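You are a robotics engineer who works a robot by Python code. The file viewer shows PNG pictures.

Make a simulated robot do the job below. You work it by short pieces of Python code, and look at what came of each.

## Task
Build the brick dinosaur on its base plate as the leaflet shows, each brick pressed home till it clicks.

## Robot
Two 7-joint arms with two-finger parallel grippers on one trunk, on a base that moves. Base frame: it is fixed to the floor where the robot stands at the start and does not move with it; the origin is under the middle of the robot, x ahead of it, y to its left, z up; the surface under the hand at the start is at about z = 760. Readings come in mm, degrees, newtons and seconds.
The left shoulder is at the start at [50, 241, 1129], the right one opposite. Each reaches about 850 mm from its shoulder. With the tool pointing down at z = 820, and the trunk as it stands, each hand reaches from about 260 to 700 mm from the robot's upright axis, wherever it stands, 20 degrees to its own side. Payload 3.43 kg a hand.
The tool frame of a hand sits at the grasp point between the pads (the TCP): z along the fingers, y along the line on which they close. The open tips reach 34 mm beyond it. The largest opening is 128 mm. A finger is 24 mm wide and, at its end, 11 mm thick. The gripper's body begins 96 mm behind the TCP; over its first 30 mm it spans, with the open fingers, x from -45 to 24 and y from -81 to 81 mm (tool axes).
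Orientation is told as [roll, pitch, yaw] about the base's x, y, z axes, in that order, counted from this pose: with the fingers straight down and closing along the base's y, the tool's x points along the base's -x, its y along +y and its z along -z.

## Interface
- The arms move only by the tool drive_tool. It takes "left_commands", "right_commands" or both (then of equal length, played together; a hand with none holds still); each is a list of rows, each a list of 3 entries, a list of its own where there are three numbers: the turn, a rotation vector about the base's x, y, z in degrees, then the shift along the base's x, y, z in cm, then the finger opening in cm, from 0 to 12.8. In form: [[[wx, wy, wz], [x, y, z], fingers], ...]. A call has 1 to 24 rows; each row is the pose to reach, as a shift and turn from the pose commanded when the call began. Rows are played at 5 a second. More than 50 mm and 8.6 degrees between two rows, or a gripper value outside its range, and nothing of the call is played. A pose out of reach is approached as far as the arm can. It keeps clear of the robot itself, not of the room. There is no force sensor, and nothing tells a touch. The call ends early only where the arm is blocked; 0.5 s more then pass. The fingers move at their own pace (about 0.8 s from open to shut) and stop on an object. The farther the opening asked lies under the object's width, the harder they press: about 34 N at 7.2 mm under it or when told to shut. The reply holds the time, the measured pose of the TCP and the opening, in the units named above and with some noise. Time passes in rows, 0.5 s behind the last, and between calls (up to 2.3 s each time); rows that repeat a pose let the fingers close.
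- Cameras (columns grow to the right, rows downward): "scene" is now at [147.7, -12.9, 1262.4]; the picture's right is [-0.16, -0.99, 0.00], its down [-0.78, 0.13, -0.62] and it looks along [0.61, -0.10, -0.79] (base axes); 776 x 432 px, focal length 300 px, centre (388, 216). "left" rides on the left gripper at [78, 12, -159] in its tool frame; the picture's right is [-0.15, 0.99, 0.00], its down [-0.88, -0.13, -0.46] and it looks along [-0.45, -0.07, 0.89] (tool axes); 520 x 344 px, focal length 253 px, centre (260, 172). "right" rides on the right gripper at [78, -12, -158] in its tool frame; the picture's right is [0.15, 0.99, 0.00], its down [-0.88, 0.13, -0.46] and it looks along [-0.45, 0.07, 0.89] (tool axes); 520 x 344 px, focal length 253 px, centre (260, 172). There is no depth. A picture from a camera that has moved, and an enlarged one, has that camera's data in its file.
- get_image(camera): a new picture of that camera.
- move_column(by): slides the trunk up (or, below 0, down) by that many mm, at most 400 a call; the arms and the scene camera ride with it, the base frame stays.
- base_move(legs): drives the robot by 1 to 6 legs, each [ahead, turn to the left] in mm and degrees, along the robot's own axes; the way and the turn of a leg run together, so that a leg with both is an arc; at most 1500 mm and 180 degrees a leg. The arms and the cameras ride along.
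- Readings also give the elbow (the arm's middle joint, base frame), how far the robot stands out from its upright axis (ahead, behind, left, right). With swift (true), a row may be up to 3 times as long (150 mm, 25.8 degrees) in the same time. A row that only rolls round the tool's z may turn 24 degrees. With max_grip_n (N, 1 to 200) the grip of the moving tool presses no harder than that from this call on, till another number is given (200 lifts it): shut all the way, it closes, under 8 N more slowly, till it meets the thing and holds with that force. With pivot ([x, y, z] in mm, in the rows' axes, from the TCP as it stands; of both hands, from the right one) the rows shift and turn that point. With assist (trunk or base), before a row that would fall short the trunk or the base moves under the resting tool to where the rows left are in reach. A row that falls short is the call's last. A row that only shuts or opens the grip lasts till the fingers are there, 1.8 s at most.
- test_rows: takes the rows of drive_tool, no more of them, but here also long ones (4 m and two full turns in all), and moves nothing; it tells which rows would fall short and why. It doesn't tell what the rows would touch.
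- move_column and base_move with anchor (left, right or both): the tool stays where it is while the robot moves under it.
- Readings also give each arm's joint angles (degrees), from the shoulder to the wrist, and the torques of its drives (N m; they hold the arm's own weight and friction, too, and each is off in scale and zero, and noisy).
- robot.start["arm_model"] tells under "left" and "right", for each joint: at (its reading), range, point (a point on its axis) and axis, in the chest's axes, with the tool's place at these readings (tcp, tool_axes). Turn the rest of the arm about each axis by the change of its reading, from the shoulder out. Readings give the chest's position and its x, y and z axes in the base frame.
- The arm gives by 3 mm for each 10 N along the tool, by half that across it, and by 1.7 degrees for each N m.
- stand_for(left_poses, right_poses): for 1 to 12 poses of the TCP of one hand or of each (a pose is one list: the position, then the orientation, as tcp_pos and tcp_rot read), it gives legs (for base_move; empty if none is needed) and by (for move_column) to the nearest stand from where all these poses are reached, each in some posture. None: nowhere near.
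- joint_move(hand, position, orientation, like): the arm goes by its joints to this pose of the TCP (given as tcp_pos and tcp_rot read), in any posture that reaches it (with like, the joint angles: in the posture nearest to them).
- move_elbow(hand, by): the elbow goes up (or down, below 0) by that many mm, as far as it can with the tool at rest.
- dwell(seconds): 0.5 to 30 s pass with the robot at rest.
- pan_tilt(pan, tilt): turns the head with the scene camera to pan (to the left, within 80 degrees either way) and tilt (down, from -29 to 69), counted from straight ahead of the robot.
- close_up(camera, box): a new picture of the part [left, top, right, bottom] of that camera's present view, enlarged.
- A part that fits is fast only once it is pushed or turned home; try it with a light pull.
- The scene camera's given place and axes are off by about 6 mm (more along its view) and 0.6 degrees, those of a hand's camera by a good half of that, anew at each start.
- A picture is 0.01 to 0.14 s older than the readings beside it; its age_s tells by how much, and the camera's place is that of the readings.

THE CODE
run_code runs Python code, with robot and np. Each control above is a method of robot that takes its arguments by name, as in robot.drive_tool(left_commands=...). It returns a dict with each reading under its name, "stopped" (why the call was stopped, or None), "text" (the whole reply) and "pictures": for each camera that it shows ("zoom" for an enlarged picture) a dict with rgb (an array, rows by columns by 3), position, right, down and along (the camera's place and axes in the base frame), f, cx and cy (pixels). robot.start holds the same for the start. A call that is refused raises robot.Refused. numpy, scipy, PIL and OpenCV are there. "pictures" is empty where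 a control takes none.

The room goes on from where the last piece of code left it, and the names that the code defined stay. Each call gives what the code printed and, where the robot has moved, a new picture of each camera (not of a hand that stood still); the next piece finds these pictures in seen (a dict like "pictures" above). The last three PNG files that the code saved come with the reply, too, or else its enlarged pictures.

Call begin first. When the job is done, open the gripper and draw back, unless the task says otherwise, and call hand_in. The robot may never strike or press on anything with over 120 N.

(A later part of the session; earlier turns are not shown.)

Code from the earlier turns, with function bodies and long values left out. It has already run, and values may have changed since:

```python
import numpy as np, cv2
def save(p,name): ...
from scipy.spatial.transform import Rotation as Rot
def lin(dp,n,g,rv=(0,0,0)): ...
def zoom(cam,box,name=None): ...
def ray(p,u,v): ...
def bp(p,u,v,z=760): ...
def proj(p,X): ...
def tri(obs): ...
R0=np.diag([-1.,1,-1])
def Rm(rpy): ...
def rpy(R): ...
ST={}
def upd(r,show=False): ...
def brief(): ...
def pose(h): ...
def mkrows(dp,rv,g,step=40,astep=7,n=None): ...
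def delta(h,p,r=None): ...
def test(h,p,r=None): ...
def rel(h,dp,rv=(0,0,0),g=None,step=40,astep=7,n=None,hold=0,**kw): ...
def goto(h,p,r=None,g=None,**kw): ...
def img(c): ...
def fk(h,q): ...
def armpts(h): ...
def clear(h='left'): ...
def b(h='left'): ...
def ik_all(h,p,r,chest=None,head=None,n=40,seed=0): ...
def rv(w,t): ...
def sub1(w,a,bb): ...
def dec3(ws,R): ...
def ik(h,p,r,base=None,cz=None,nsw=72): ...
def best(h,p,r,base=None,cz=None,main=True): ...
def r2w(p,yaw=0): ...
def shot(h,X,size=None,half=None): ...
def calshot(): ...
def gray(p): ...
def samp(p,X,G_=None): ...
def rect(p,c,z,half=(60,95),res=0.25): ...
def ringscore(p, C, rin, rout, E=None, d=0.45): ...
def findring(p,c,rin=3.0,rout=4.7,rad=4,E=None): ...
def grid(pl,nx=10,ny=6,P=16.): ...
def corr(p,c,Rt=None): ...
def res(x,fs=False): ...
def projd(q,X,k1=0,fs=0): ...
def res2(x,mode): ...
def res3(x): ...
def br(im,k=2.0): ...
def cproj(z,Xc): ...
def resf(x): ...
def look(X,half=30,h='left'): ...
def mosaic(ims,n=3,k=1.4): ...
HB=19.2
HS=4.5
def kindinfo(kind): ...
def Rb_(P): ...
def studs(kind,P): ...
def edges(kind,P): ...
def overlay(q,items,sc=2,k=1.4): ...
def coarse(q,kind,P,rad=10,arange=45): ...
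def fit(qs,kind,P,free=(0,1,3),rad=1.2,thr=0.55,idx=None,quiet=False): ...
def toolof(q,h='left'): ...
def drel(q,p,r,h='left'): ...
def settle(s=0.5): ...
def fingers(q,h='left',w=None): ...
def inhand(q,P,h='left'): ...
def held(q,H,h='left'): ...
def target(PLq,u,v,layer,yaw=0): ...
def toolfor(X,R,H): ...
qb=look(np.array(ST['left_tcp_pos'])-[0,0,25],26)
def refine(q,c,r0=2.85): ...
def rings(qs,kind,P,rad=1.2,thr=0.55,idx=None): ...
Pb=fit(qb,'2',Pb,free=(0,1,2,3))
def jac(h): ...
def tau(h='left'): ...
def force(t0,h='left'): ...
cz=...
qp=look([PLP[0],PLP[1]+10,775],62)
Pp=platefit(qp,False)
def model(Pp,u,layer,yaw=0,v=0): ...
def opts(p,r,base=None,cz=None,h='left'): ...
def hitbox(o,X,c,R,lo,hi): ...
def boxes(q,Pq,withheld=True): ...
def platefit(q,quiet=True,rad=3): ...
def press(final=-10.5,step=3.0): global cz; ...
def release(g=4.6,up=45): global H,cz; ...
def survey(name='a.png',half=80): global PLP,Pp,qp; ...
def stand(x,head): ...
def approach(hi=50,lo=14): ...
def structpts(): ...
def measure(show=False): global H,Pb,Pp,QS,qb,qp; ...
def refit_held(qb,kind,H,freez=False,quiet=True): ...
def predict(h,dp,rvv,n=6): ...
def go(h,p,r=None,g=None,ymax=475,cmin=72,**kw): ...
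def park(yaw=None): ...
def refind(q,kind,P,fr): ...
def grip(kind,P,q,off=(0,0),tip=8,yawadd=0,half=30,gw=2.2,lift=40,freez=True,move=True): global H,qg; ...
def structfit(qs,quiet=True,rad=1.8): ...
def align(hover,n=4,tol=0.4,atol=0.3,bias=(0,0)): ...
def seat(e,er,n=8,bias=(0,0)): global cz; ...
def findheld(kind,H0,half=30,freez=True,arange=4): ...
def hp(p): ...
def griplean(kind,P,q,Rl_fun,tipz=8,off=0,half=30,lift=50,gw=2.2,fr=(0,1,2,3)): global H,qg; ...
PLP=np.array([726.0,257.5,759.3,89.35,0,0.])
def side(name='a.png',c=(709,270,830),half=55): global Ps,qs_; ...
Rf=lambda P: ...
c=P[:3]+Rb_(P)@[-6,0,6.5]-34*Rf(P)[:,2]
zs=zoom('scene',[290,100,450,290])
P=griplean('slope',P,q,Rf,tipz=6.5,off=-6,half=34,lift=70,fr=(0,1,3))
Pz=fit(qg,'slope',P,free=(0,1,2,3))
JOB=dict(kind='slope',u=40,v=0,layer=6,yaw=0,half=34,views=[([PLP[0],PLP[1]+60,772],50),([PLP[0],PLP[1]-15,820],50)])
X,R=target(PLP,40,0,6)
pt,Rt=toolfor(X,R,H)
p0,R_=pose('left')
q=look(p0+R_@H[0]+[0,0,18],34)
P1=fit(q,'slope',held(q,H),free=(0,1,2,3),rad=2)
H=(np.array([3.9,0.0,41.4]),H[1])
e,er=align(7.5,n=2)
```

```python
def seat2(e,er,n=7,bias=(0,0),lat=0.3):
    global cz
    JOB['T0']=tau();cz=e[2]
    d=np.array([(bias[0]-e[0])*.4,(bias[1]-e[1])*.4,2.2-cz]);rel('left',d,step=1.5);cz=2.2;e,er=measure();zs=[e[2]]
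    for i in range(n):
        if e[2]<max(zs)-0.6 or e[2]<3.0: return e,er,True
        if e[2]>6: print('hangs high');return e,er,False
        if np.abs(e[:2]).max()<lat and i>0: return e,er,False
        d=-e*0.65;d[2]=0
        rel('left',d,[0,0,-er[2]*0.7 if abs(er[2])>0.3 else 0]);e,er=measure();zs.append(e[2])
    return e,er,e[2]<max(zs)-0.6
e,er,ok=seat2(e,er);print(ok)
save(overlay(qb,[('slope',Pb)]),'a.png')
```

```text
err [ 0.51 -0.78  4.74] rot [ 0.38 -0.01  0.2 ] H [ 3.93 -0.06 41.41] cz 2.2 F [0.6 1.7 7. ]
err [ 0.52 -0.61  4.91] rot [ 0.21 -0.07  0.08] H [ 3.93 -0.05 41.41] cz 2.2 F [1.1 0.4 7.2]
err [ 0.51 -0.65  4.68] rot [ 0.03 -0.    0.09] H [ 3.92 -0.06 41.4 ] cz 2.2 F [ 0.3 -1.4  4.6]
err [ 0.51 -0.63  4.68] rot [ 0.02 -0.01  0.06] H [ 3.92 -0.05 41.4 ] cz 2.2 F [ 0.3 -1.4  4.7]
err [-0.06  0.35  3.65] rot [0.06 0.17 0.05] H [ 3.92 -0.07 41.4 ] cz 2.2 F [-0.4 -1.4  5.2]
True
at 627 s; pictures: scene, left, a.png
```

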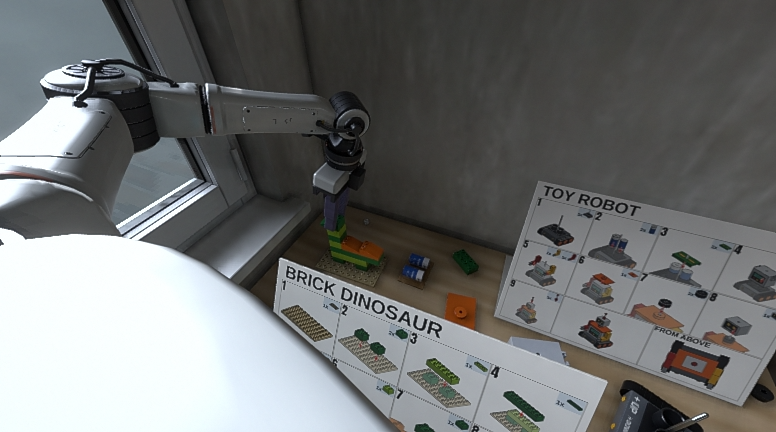

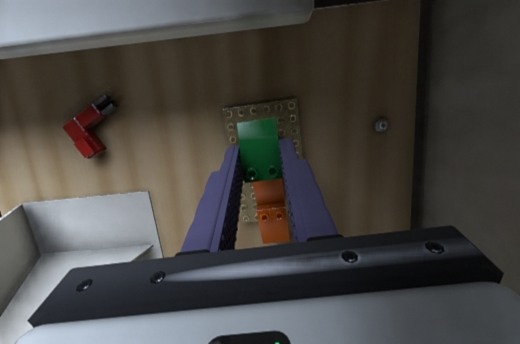

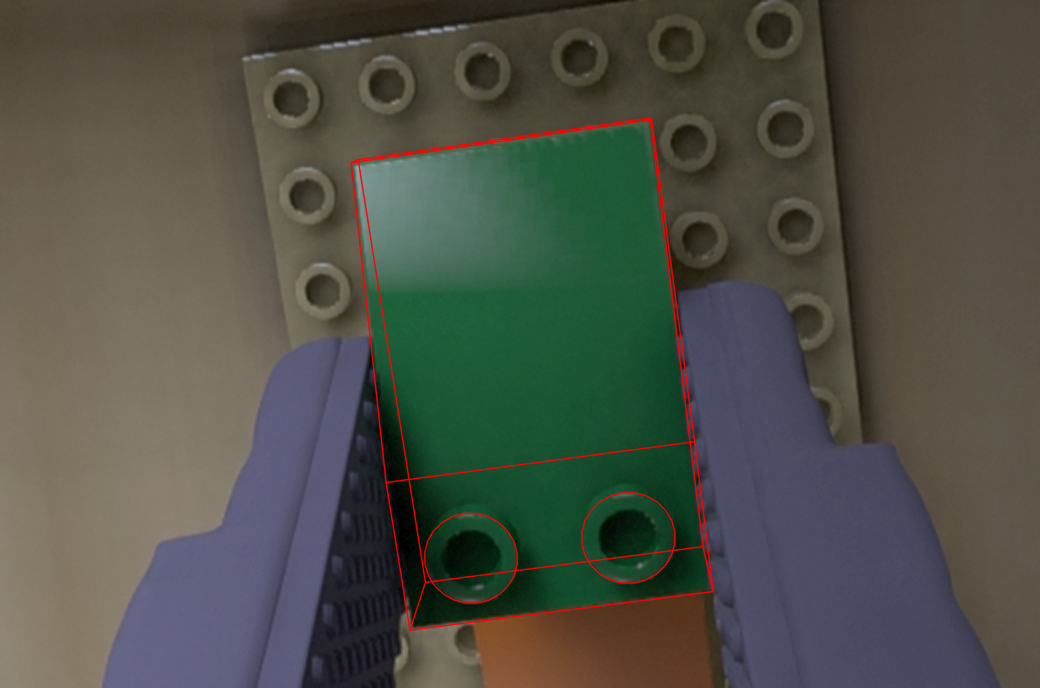

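```python
e,er=press(final=-9.8)
print(Pp)
save(overlay(qb,[('slope',Pb)]),'a.png')
zs=zoom('scene',[295,190,425,280]);save(br(zs['rgb'],1.4),'b.png')
```

```text
err [-0.19  0.28  3.32] rot [ 0.36 -0.06  0.13] H [ 3.92 -0.05 41.4 ] cz -0.8 F [ 0.5  0.8 10. ]
err [-0.18  0.29  0.78] rot [0.2  0.01 0.12] H [ 3.92 -0.06 41.4 ] cz -3.8 F [ 0.2 -1.   9.5]
err [-0.17  0.31  0.63] rot [ 0.03 -0.01  0.08] H [ 3.93 -0.06 41.41] cz -6.8 F [-0.4 -1.5 13.6]
err [-0.18  0.27  0.65] rot [ 0.07 -0.01  0.12] H [ 3.93 -0.08 41.41] cz -9.8 F [-2.   0.4 19.9]
[724.17 257.51 758.82  89.39   0.24  -0.09]
at 632 s; pictures: scene, left, a.png, b.png
```

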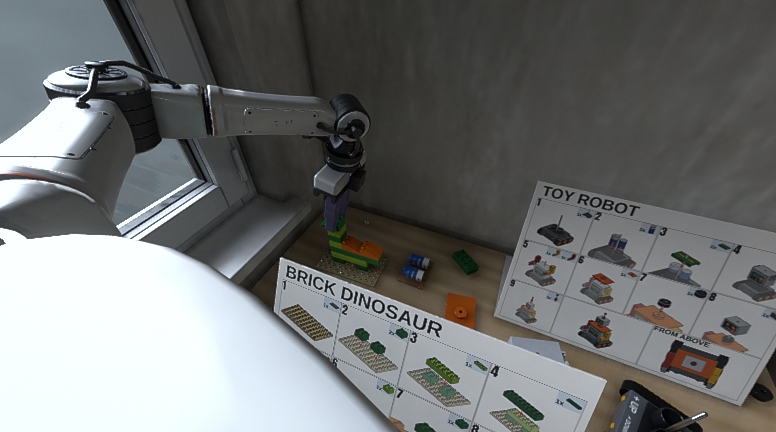

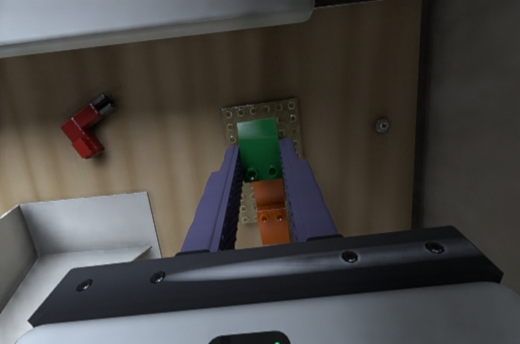

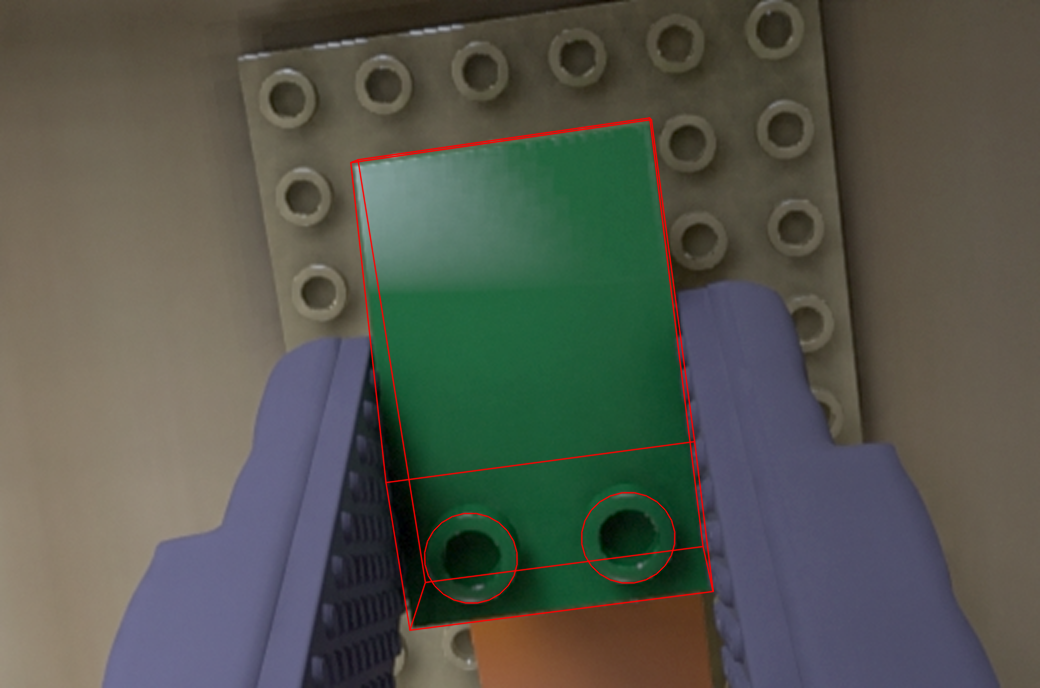

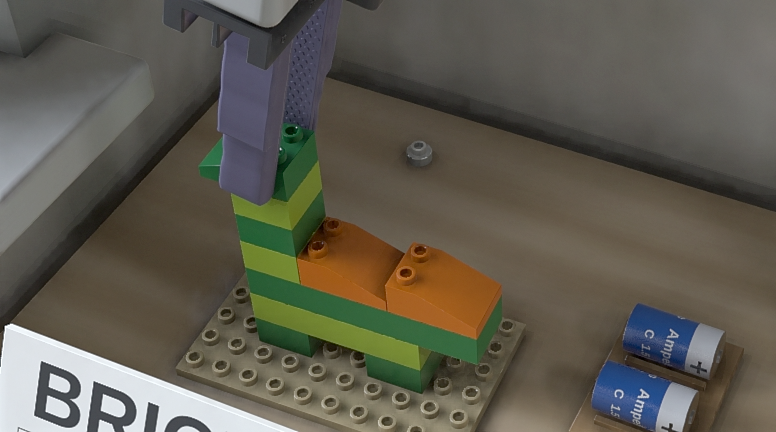

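```python
release(up=55)
PLP=np.array([725.0,256.8,759.2,89.35,0,0.])
go('left',[750,250,990],[0,5,170],g=3.6);go('left',[780,250,990],[0,-5,80]);b()
Rw=Rm([0,-12,30]);c=np.array([877,286.5,759.2+3.8])-34*Rw[:,2]-4*Rw[:,0];print(c)
go('left',[820,255,965],Rw);b()
go('left',c+[-8,-4,90],Rw,step=25);b()
go('left',c+[0,0,25],Rw,step=15);settle();b()
def findround(q,X,rad=5):
    c_,s_=findring(q,[X[0],X[1],X[2]+10.9],2.9,4.6,rad);c2,r_=refine(q,c_);print('round',c2,'score %.2f r %.2f'%(s_,r_))
    return np.array([c2[0],c2[1],X[2],0,0,0])
q=look([877,286.5,765],22);P=findround(q,[877,286.5,759.2])
save(overlay(q,[('round',P)]),'a.png')
zs=zoom('scene',[290,100,450,290]);save(br(zs['rgb'],1.4),'b.png')
```

```text
left [779.7, 250.0, 990.3] [-0.1, -5.2, 80.2] w 35.8 elb [521.3, 386.6, 1241.3] q [94.4, 64.8, -97.0, 79.6, -92.2, 89.6, -64.1] clr [231, 240, 264] t 641.7
[874.27 284.92 797.09]
left [820.0, 254.6, 965.7] [-0.1, -12.1, 29.8] w 35.8 elb [521.7, 386.5, 1232.2] q [91.8, 64.6, -98.9, 79.0, -99.0, 77.9, -113.2] clr [227, 229, 287] t 643.8
left [866.4, 278.8, 888.6] [-0.1, -11.7, 30.0] w 35.8 elb [549.2, 345.5, 1198.6] q [81.3, 55.0, -98.7, 56.0, -95.2, 67.0, -125.0] clr [188, 193, 320] t 645.0
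left [874.8, 287.7, 820.8] [-0.1, -11.8, 30.0] w 35.8 elb [558.8, 315.9, 1163.9] q [72.8, 48.4, -97.6, 43.1, -92.2, 59.5, -130.8] clr [152, 154, 318] t 646.9
round [878.45 286.08 770.1 ] score 1.17 r 2.95
at 647 s; pictures: scene, left, a.png, b.png
```

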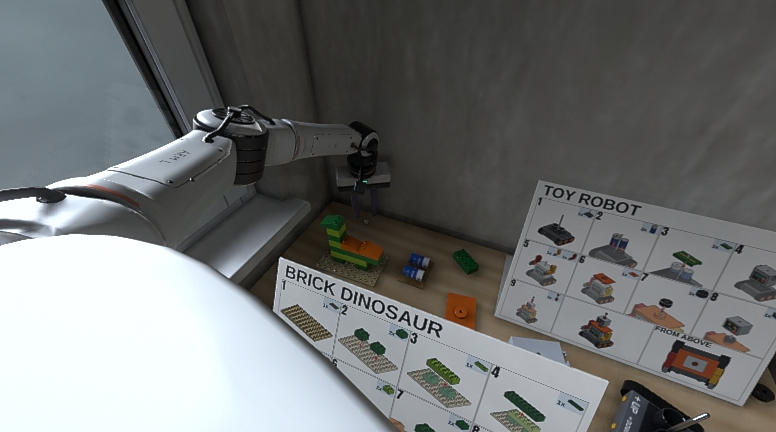

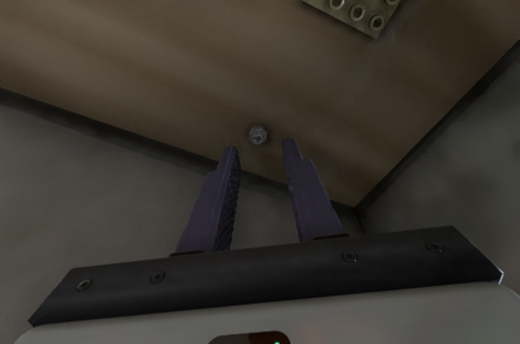

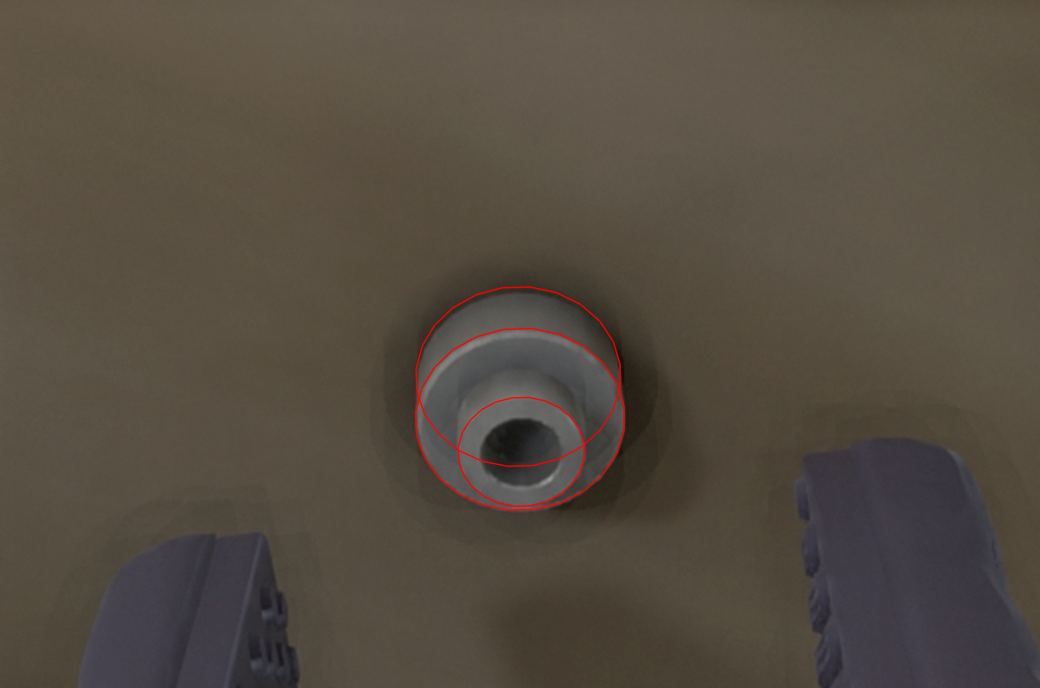

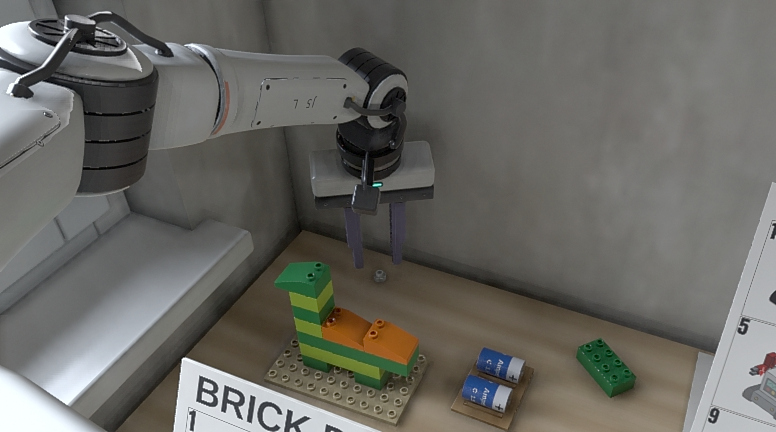

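```python
def tipz(q):
    p0,R=toolof(q);p1,R1=pose('left')
    return [round(float(min((p+R_@np.array([s*11.6,0,34]))[2] for s in(-1,1))-759.2),1) for p,R_ in((p0,R),(p1,R1))]
t0=tau()
c=P[:3]+[0,0,3.8]-34*Rw[:,2]-4*Rw[:,0];dp,rr=drel(q,c,Rw);print(dp)
rel('left',dp+[0,0,4],rr,step=5);settle();q=look(P[:3]+[0,0,6],22);P=findround(q,P);print(tipz(q),force(t0),inhand(q,P)[0])
c=P[:3]+[0,0,3.8]-34*Rw[:,2]-4*Rw[:,0];dp,rr=drel(q,c,Rw);dp[2]=1.3-np.mean(tipz(q));print(dp)
rel('left',dp*[.6,.6,1],step=1.5);settle();q=look(P[:3]+[0,0,6],22);P=findround(q,P);print(tipz(q),force(t0),inhand(q,P)[0])
save(overlay(q,[('round',P)]),'a.png')
```

```text
[ -0.61  -2.01 -24.44]
round [876.44 286.64 770.1 ] score 1.24 r 2.92
[2.8, 5.1] [ 0.36 -0.44 -0.84] [ 7.26 -0.08 37.83]
[-1.92 -0.85 -2.65]
round [876.69 285.51 770.1 ] score 1.25 r 2.94
[1.6, 1.4] [-0.87 -0.54  0.95] [ 4.64 -0.27 37.16]
at 650 s; pictures: scene, left, a.png
```

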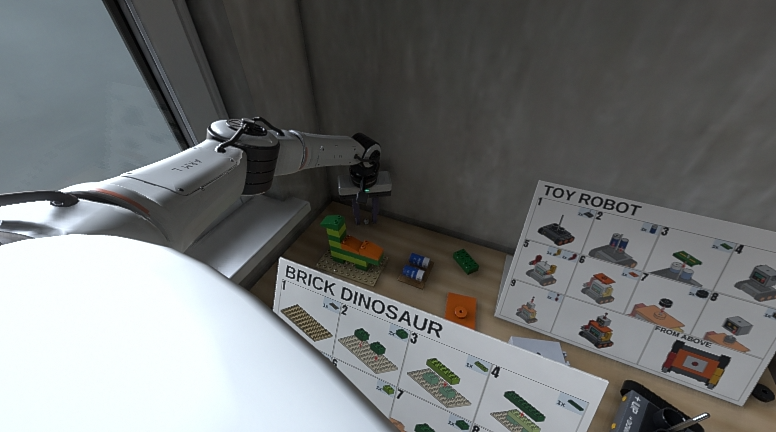

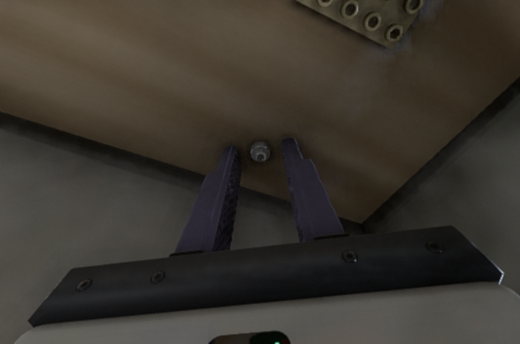

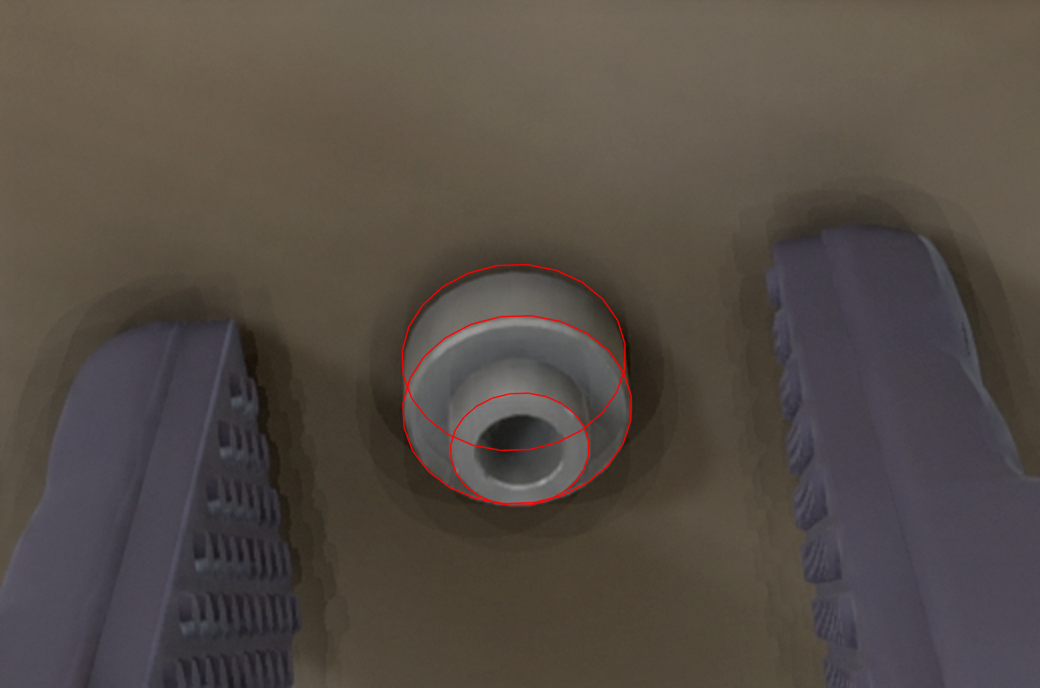

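```python
rel('left',[0,0,0],g=2.0,hold=0,max_grip_n=12);rel('left',[0,0,0],g=0.6,hold=3);settle();print(ST['left_grip_width'])
q=look(P[:3]+[0,0,6],22);P=findround(q,P);H=inhand(q,P);print(H[0],tipz(q))
rel('left',[0,0,8],step=3);settle();print(ST['left_grip_width'])
p0,R_=pose('left');q=look(p0+R_@H[0]+[0,0,6],22);P1=findround(q,held(q,H),2);print(inhand(q,P1)[0])
save(overlay(q,[('round',P1)]),'a.png')
```

```text
15.4
round [877.25 287.21 770.1 ] score 0.98 r 2.86
[ 4.8  -0.03 36.46] [1.0, 0.8]
15.4
round [878.77 287.26 779.24] score 1.05 r 2.87
[ 4.82 -0.02 36.46]
at 655 s; pictures: scene, left, a.png
```

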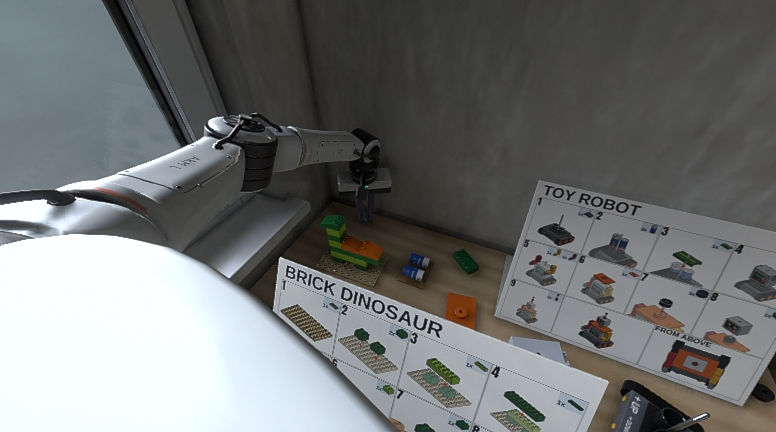

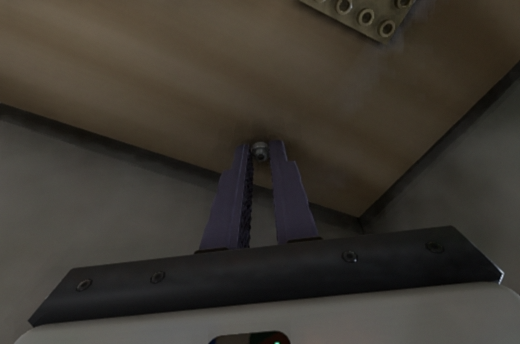

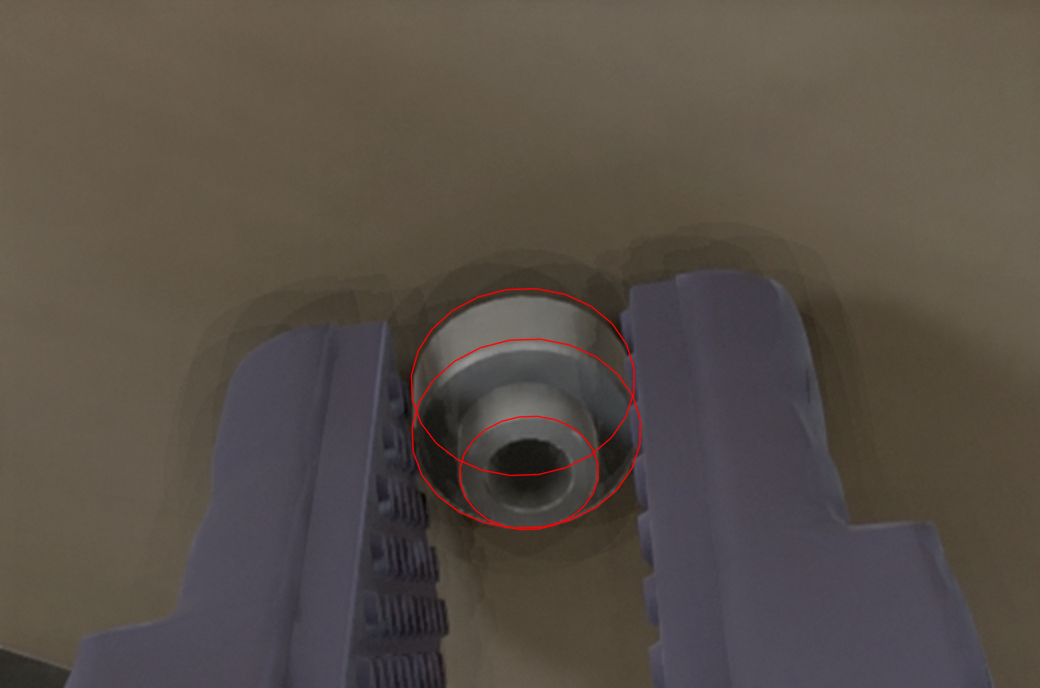

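```python
rel('left',[-30,-55,6],step=15);rel('left',[-22,-8,0],step=12);settle();b()
t0=tau();q=look(np.array(ST['left_tcp_pos'])-[0,0,30],22);print(tipz(q))
rel('left',[0,0,3.5-np.mean(tipz(q))],step=3);settle();q=look(np.array(ST['left_tcp_pos'])-[0,0,30],22);print(tipz(q))
rel('left',[0,0,0.9-np.mean(tipz(q))],step=1.5);settle();q=look(np.array(ST['left_tcp_pos'])-[0,0,30],22);print(tipz(q),force(t0))
P=held(q,H);rel('left',[0,0,0],g=3.4,hold=1)
rel('left',[0,0,22],step=8)
go('left',[P[0],P[1],815],[0,0,30]);settle();b()
P=np.array([P[0],P[1],759.2,0,0,0]);q=look(P[:3]+[0,0,6],22);P=findround(q,P)
save(overlay(q,[('round',P)]),'a.png')
```

```text
left [822.0, 220.4, 810.2] [0.4, -12.0, 29.9] w 15.4 elb [552.9, 339.4, 1176.5] q [76.4, 52.6, -104.8, 66.7, -100.5, 59.2, -108.2] clr [168, 156, 269] t 657.4
[16.9, 15.3]
[2.7, 2.9]
[1.3, 1.5] [ 2.   -0.98 -2.61]
left [827.2, 222.3, 814.4] [-0.3, -0.3, 30.3] w 34.0 elb [561.5, 310.6, 1164.1] q [74.0, 47.5, -98.9, 49.0, -84.4, 66.9, -127.6] clr [151, 153, 311] t 663.9
round [825.1  223.31 770.1 ] score 1.11 r 2.94
at 664 s; pictures: scene, left, a.png
```

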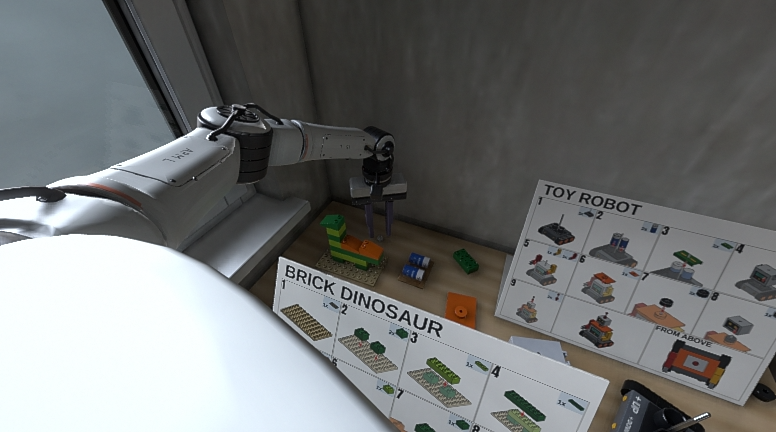

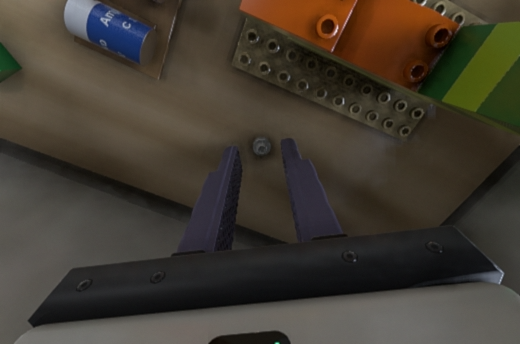

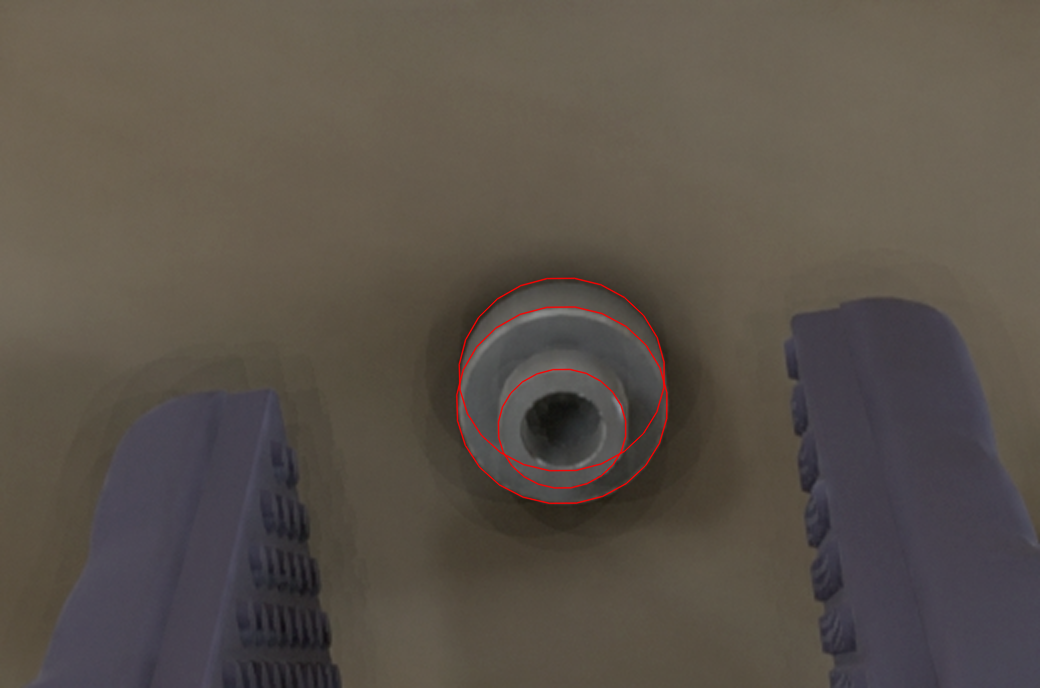

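```python
H=None
def tipz2():
    qa=look([757,255,770],45);Ps=structfit([qa],False);p0,R=toolof(qa)
    return float(((p0+R@[0,0,34]-Ps[:3])@Rb_(Ps))[2]),float(((p0+R@[0,0,34])[2]-Ps[2]))
Rv=Rm([0,0,30])
dp,rr=drel(q,P[:3]+[0,0,34+5],Rv);print(dp,tipz(q),tipz2())
rel('left',dp,rr,step=5);settle();q=look(P[:3]+[0,0,6],22);P=findround(q,P);tz=tipz2();print(tipz(q),tz,inhand(q,P)[0])
dp,rr=drel(q,P[:3]+[0,0,34+1.6],Rv);dp[2]=1.6-np.mean(list(tz)+tipz(q))
rel('left',dp*[.6,.6,1],step=1.5);settle();q=look(P[:3]+[0,0,6],22);P=findround(q,P);tz=tipz2();print(tipz(q),tz,inhand(q,P)[0])
save(overlay(q,[('round',P)]),'a.png')
```

```text
struct [724.63, 256.99, 760.28, 89.31, 0.02, -0.08] n 18 rms 0.063
[ -1.56  -0.33 -16.48] [21.4, 21.1] (20.467171257695163, 20.39183911795908)
round [825.85 222.84 770.1 ] score 1.20 r 2.95
struct [725.54, 256.59, 759.81, 89.34, -0.0, -0.11] n 19 rms 0.051
[5.3, 5.8] (4.801808681153533, 4.746407090751859) [-0.32  0.37 39.36]
round [825.26 223.44 770.1 ] score 1.16 r 2.94
struct [725.08, 257.37, 759.66, 89.24, -0.07, -0.1] n 18 rms 0.053
[2.3, 2.6] (1.8315329584986761, 1.8911595310278244) [ 0.76  0.09 36.35]
at 667 s; pictures: scene, left, a.png
```

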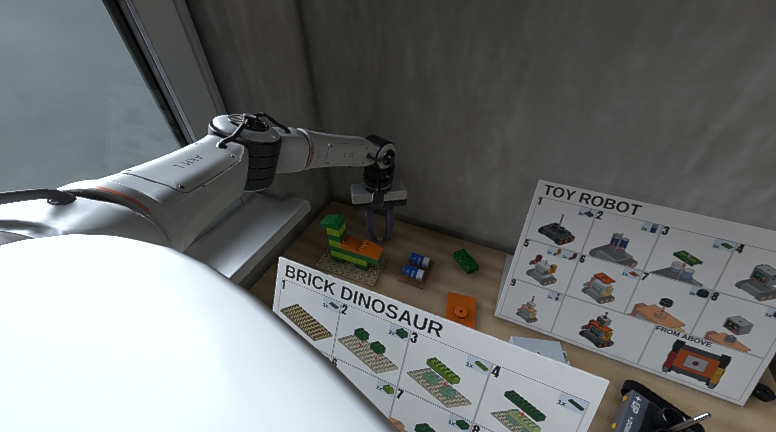

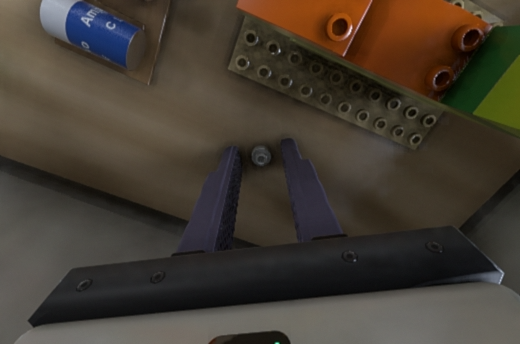

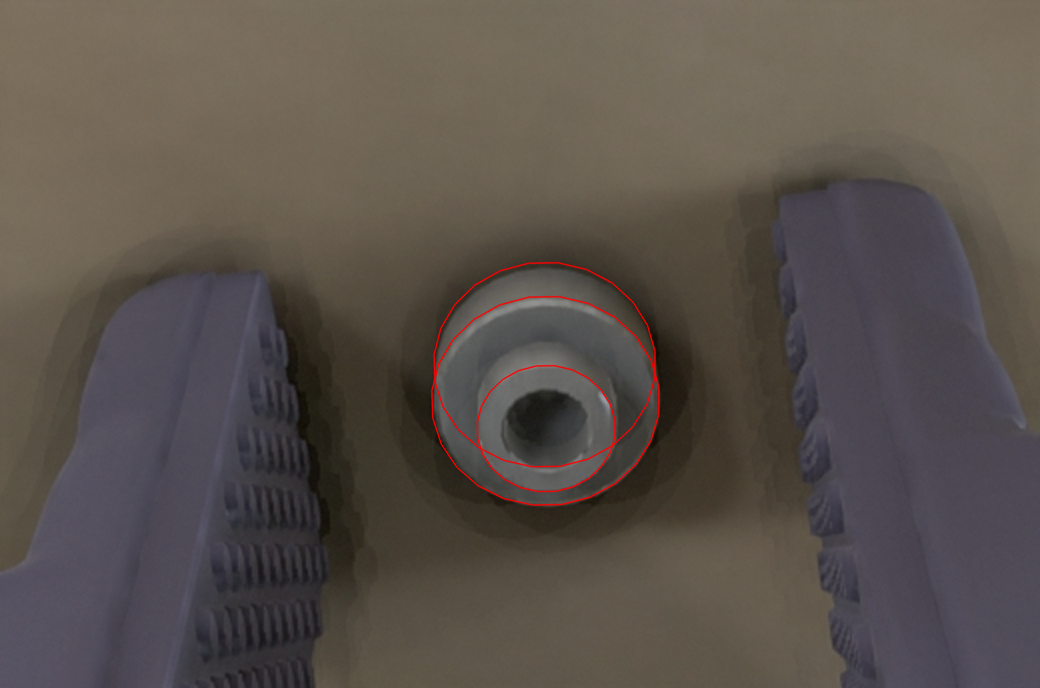

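```python
rel('left',[0,0,0],g=2.0,hold=0,max_grip_n=20);rel('left',[0,0,0],g=0.6,hold=3);settle();print(ST['left_grip_width'])
q=look(P[:3]+[0,0,6],22);P=findround(q,P);H=inhand(q,P);print(H[0],tipz(q))
rel('left',[0,0,10],step=3);go('left',[820,215,980],Rv,step=25);b()
H=(np.array([H[0][0],H[0][1],36.0]),R0@rv([0,0,1],np.pi/2))
def heldround(q,H):
    P0=held(q,H);c_,s_=findring(q,studs('round',P0)[0],2.9,4.6,1.5);c2,r_=refine(q,c_)
    P0[:2]+=(c2-studs('round',P0)[0])[:2];return P0,inhand(q,P0)
def measure(show=False):
    global H,qp,qb,Pp,Pb,QS
    settle()
    QS=[look(X,hf) for X,hf in JOB['views']]
    p0,R_=toolof(QS[0]);qb=look(p0+R_@H[0]+[0,0,8],22)
    Pp=structfit(QS+[qb],not show);Pb,H=heldround(qb,H)
    X,R=target(Pp,JOB['u'],JOB['v'],JOB['layer'],0)
    Xr=Pp[:3]+Rb_(Pp)@np.array(JOB['ref']);c_,s_=findring(qb,Xr,2.9,4.6,1.2);c2=None
    if c_ is not None and s_>0.6: c2,r_=refine(qb,c_)
    corr_=np.zeros(3) if c2 is None else c2-Xr
    e=np.array(Pb[:3])-X-corr_;er=Rot.from_matrix(Rb_(Pb)@R.T).as_rotvec(degrees=True)
    print('err',e,'rot',er,'H',H[0],'refcorr',None if c2 is None else corr_[:2],end=' ')
    if 'T0' in JOB: print('cz %.1f'%cz,'F',force(JOB['T0']).round(1),end='')
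    print()
    return e,er
JOB=dict(kind='round',u=24,v=-8,layer=7,yaw=0,ref=[24,8,6+7*HB+HS],views=[([700,250,790],60),([700,290,790],50)])
X,R=target(PLP,24,-8,7);pt,Rt=toolfor(X,R,H);print(pt,rpy(Rt))
go('left',[pt[0],pt[1],985],Rt);b()
go('left',pt+[0,0,16],Rt,step=12);b()
e,er=measure(True)
save(np.vstack([overlay(q_,[('plate',Pp),('round',Pb),('slope',model(Pp,40,6))]) for q_ in (QS[0],qb)]),'a.png')
```

```text
14.9
round [825.17 223.2  770.1 ] score 0.86 r 2.70
[ 0.96 -0.05 36.35] [2.3, 2.6]
left [818.7, 212.6, 983.7] [-0.2, 0.1, 29.8] w 14.9 elb [551.2, 346.1, 1235.4] q [92.9, 55.7, -97.2, 64.9, -86.3, 86.3, -120.2] clr [217, 232, 305] t 673.4
[734.23 280.75 935.6 ] [ 0.    0.   -0.65]
left [735.8, 280.3, 982.7] [-0.2, -0.2, -0.7] w 14.9 elb [474.9, 430.1, 1232.9] q [93.1, 76.7, -96.0, 89.6, -89.2, 86.9, -147.0] clr [249, 242, 223] t 674.8
left [733.5, 281.9, 951.2] [0.4, 0.2, -0.7] w 14.9 elb [476.9, 431.6, 1226.8] q [89.5, 76.3, -97.2, 89.4, -90.3, 82.6, -146.6] clr [245, 227, 221] t 675.7
struct [725.37, 256.58, 760.5, 89.31, 0.2, -0.16] n 46 rms 0.054
err [-1.    1.   15.49] rot [ 0.31 -0.04 -0.  ] H [ 0.89  0.02 36.  ] refcorr [0.   0.28]
at 676 s; pictures: scene, left, a.png
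```

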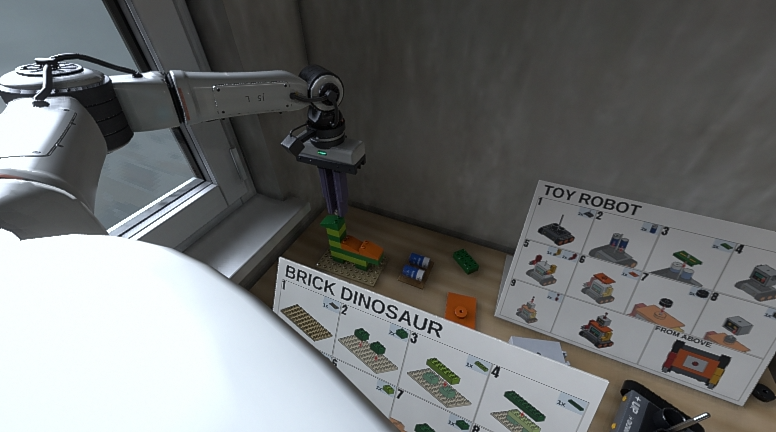

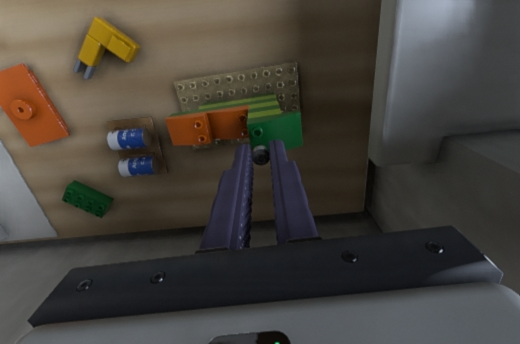

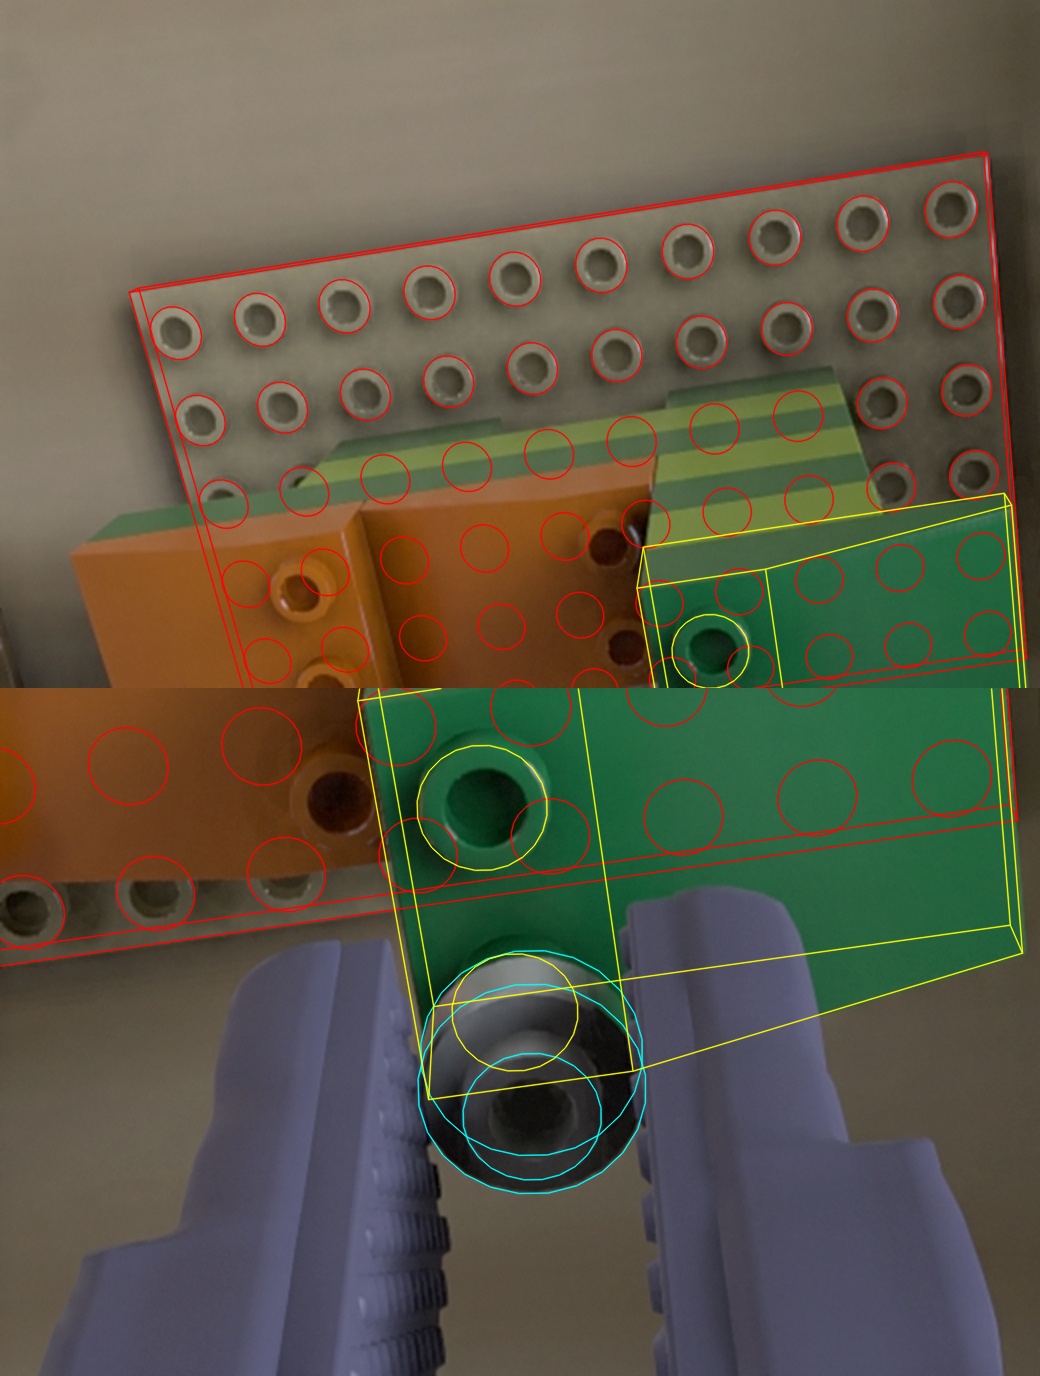

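```python
e,er=align(7,n=3,tol=0.5)
def seat2(e,er,n=7,bias=(0,0),lat=0.25,z0=2.8):
    global cz
    JOB['T0']=tau();cz=e[2]
    d=np.array([(bias[0]-e[0])*.4,(bias[1]-e[1])*.4,z0-cz]);rel('left',d,step=1.5);cz=z0;e,er=measure();zs=[e[2]]
    for i in range(n):
        if e[2]<max(zs)-0.6 or e[2]<3.0: return e,er,True
        if e[2]>6: print('hangs high');return e,er,False
        if np.abs(e[:2]).max()<lat and i>0: return e,er,False
        d=-e*0.65;d[2]=0
        rel('left',d);e,er=measure();zs.append(e[2])
    return e,er,e[2]<max(zs)-0.6
e,er,ok=seat2(e,er);print(ok)
save(overlay(qb,[('round',Pb)],k=2.2),'a.png')
```

```text
err [-0.92  1.03 15.65] rot [ 0.34 -0.05  0.  ] H [ 0.85  0.02 36.  ] refcorr [-0.    0.18] 
err [-0.96  1.03  6.17] rot [ 0.31 -0.05 -0.01] H [ 0.86 -0.01 36.  ] refcorr [-0.02  0.27] 
err [0.34 0.38 6.16] rot [ 0.35 -0.05 -0.01] H [ 0.87 -0.02 36.  ] refcorr [-0.01  0.17] 
err [ 0.65 -0.28  4.92] rot [ 0.31 -0.08 -0.  ] H [ 0.89  0.02 36.  ] refcorr [-0.04  0.3 ] cz 2.8 F [0.4 0.5 1.4]
err [ 0.7  -0.28  4.87] rot [ 0.31 -0.08  0.  ] H [ 0.85  0.01 36.  ] refcorr [-0.04  0.27] cz 2.8 F [-0.2  0.9  2.9]
err [ 0.68 -0.31  4.85] rot [ 0.31 -0.08  0.01] H [ 0.87 -0.01 36.  ] refcorr [-0.03  0.25] cz 2.8 F [0.1 0.6 2.3]
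err [-0.04  0.26  4.84] rot [ 0.36 -0.02 -0.1 ] H [ 0.84  0.   36.  ] refcorr [-0.02  0.17] cz 2.8 F [-1.1  0.6 -0.1]
err [-0.24  0.06  4.22] rot [ 0.34 -0.05 -0.07] H [ 0.85 -0.01 36.  ] refcorr [-0.   0.2] cz 2.8 F [0.2 0.1 0.6]
True
at 684 s; pictures: scene, left, a.png
```

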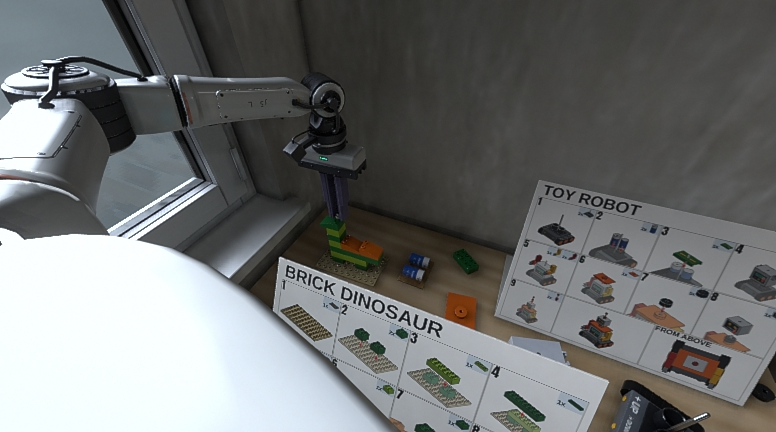

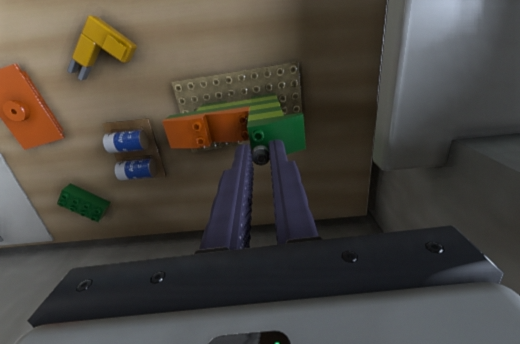

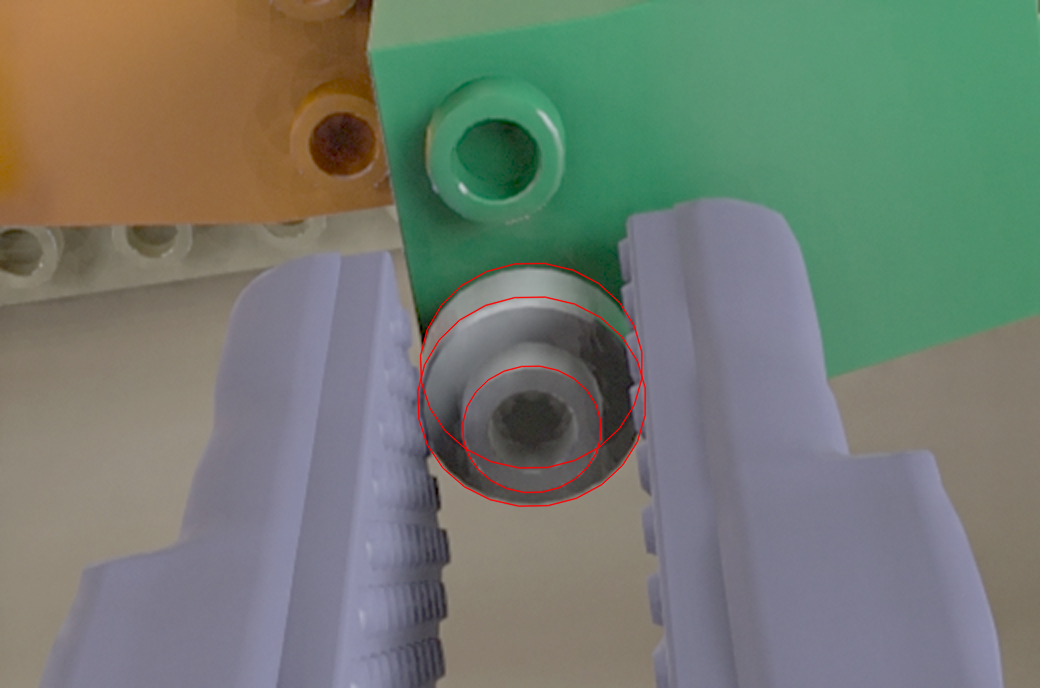

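```python
e,er=press(final=-7.2,step=2)
save(overlay(qb,[('round',Pb)],k=2.2),'a.png')
zs=zoom('scene',[290,185,420,257]);save(br(zs['rgb'],1.4),'b.png')
```

```text
err [-0.28  0.12  3.88] rot [ 0.31 -0.09 -0.12] H [ 0.9  -0.01 36.  ] refcorr [-0.03  0.16] cz 0.8 F [ 0.5 -0.8  1.8]
err [-0.26  0.11  1.63] rot [ 0.39 -0.05 -0.13] H [ 0.85 -0.02 36.  ] refcorr [-0.    0.14] cz -1.2 F [-0.3 -0.1  3.6]
err [-0.28  0.07  0.75] rot [ 0.43 -0.1  -0.14] H [ 0.86 -0.03 36.  ] refcorr [-0.    0.05] cz -3.2 F [-0.3 -0.2  4.8]
err [-0.27  0.09  0.69] rot [ 0.34 -0.24 -0.11] H [ 0.85 -0.   36.  ] refcorr [0.   0.16] cz -5.2 F [-1.2  1.1 10.8]
err [-0.1   0.11  0.4 ] rot [ 0.35 -0.43 -0.12] H [ 0.72  0.02 36.  ] refcorr [0.  0.1] cz -7.2 F [ 0.1  1.1 14.3]
at 689 s; pictures: scene, left, a.png, b.png
```

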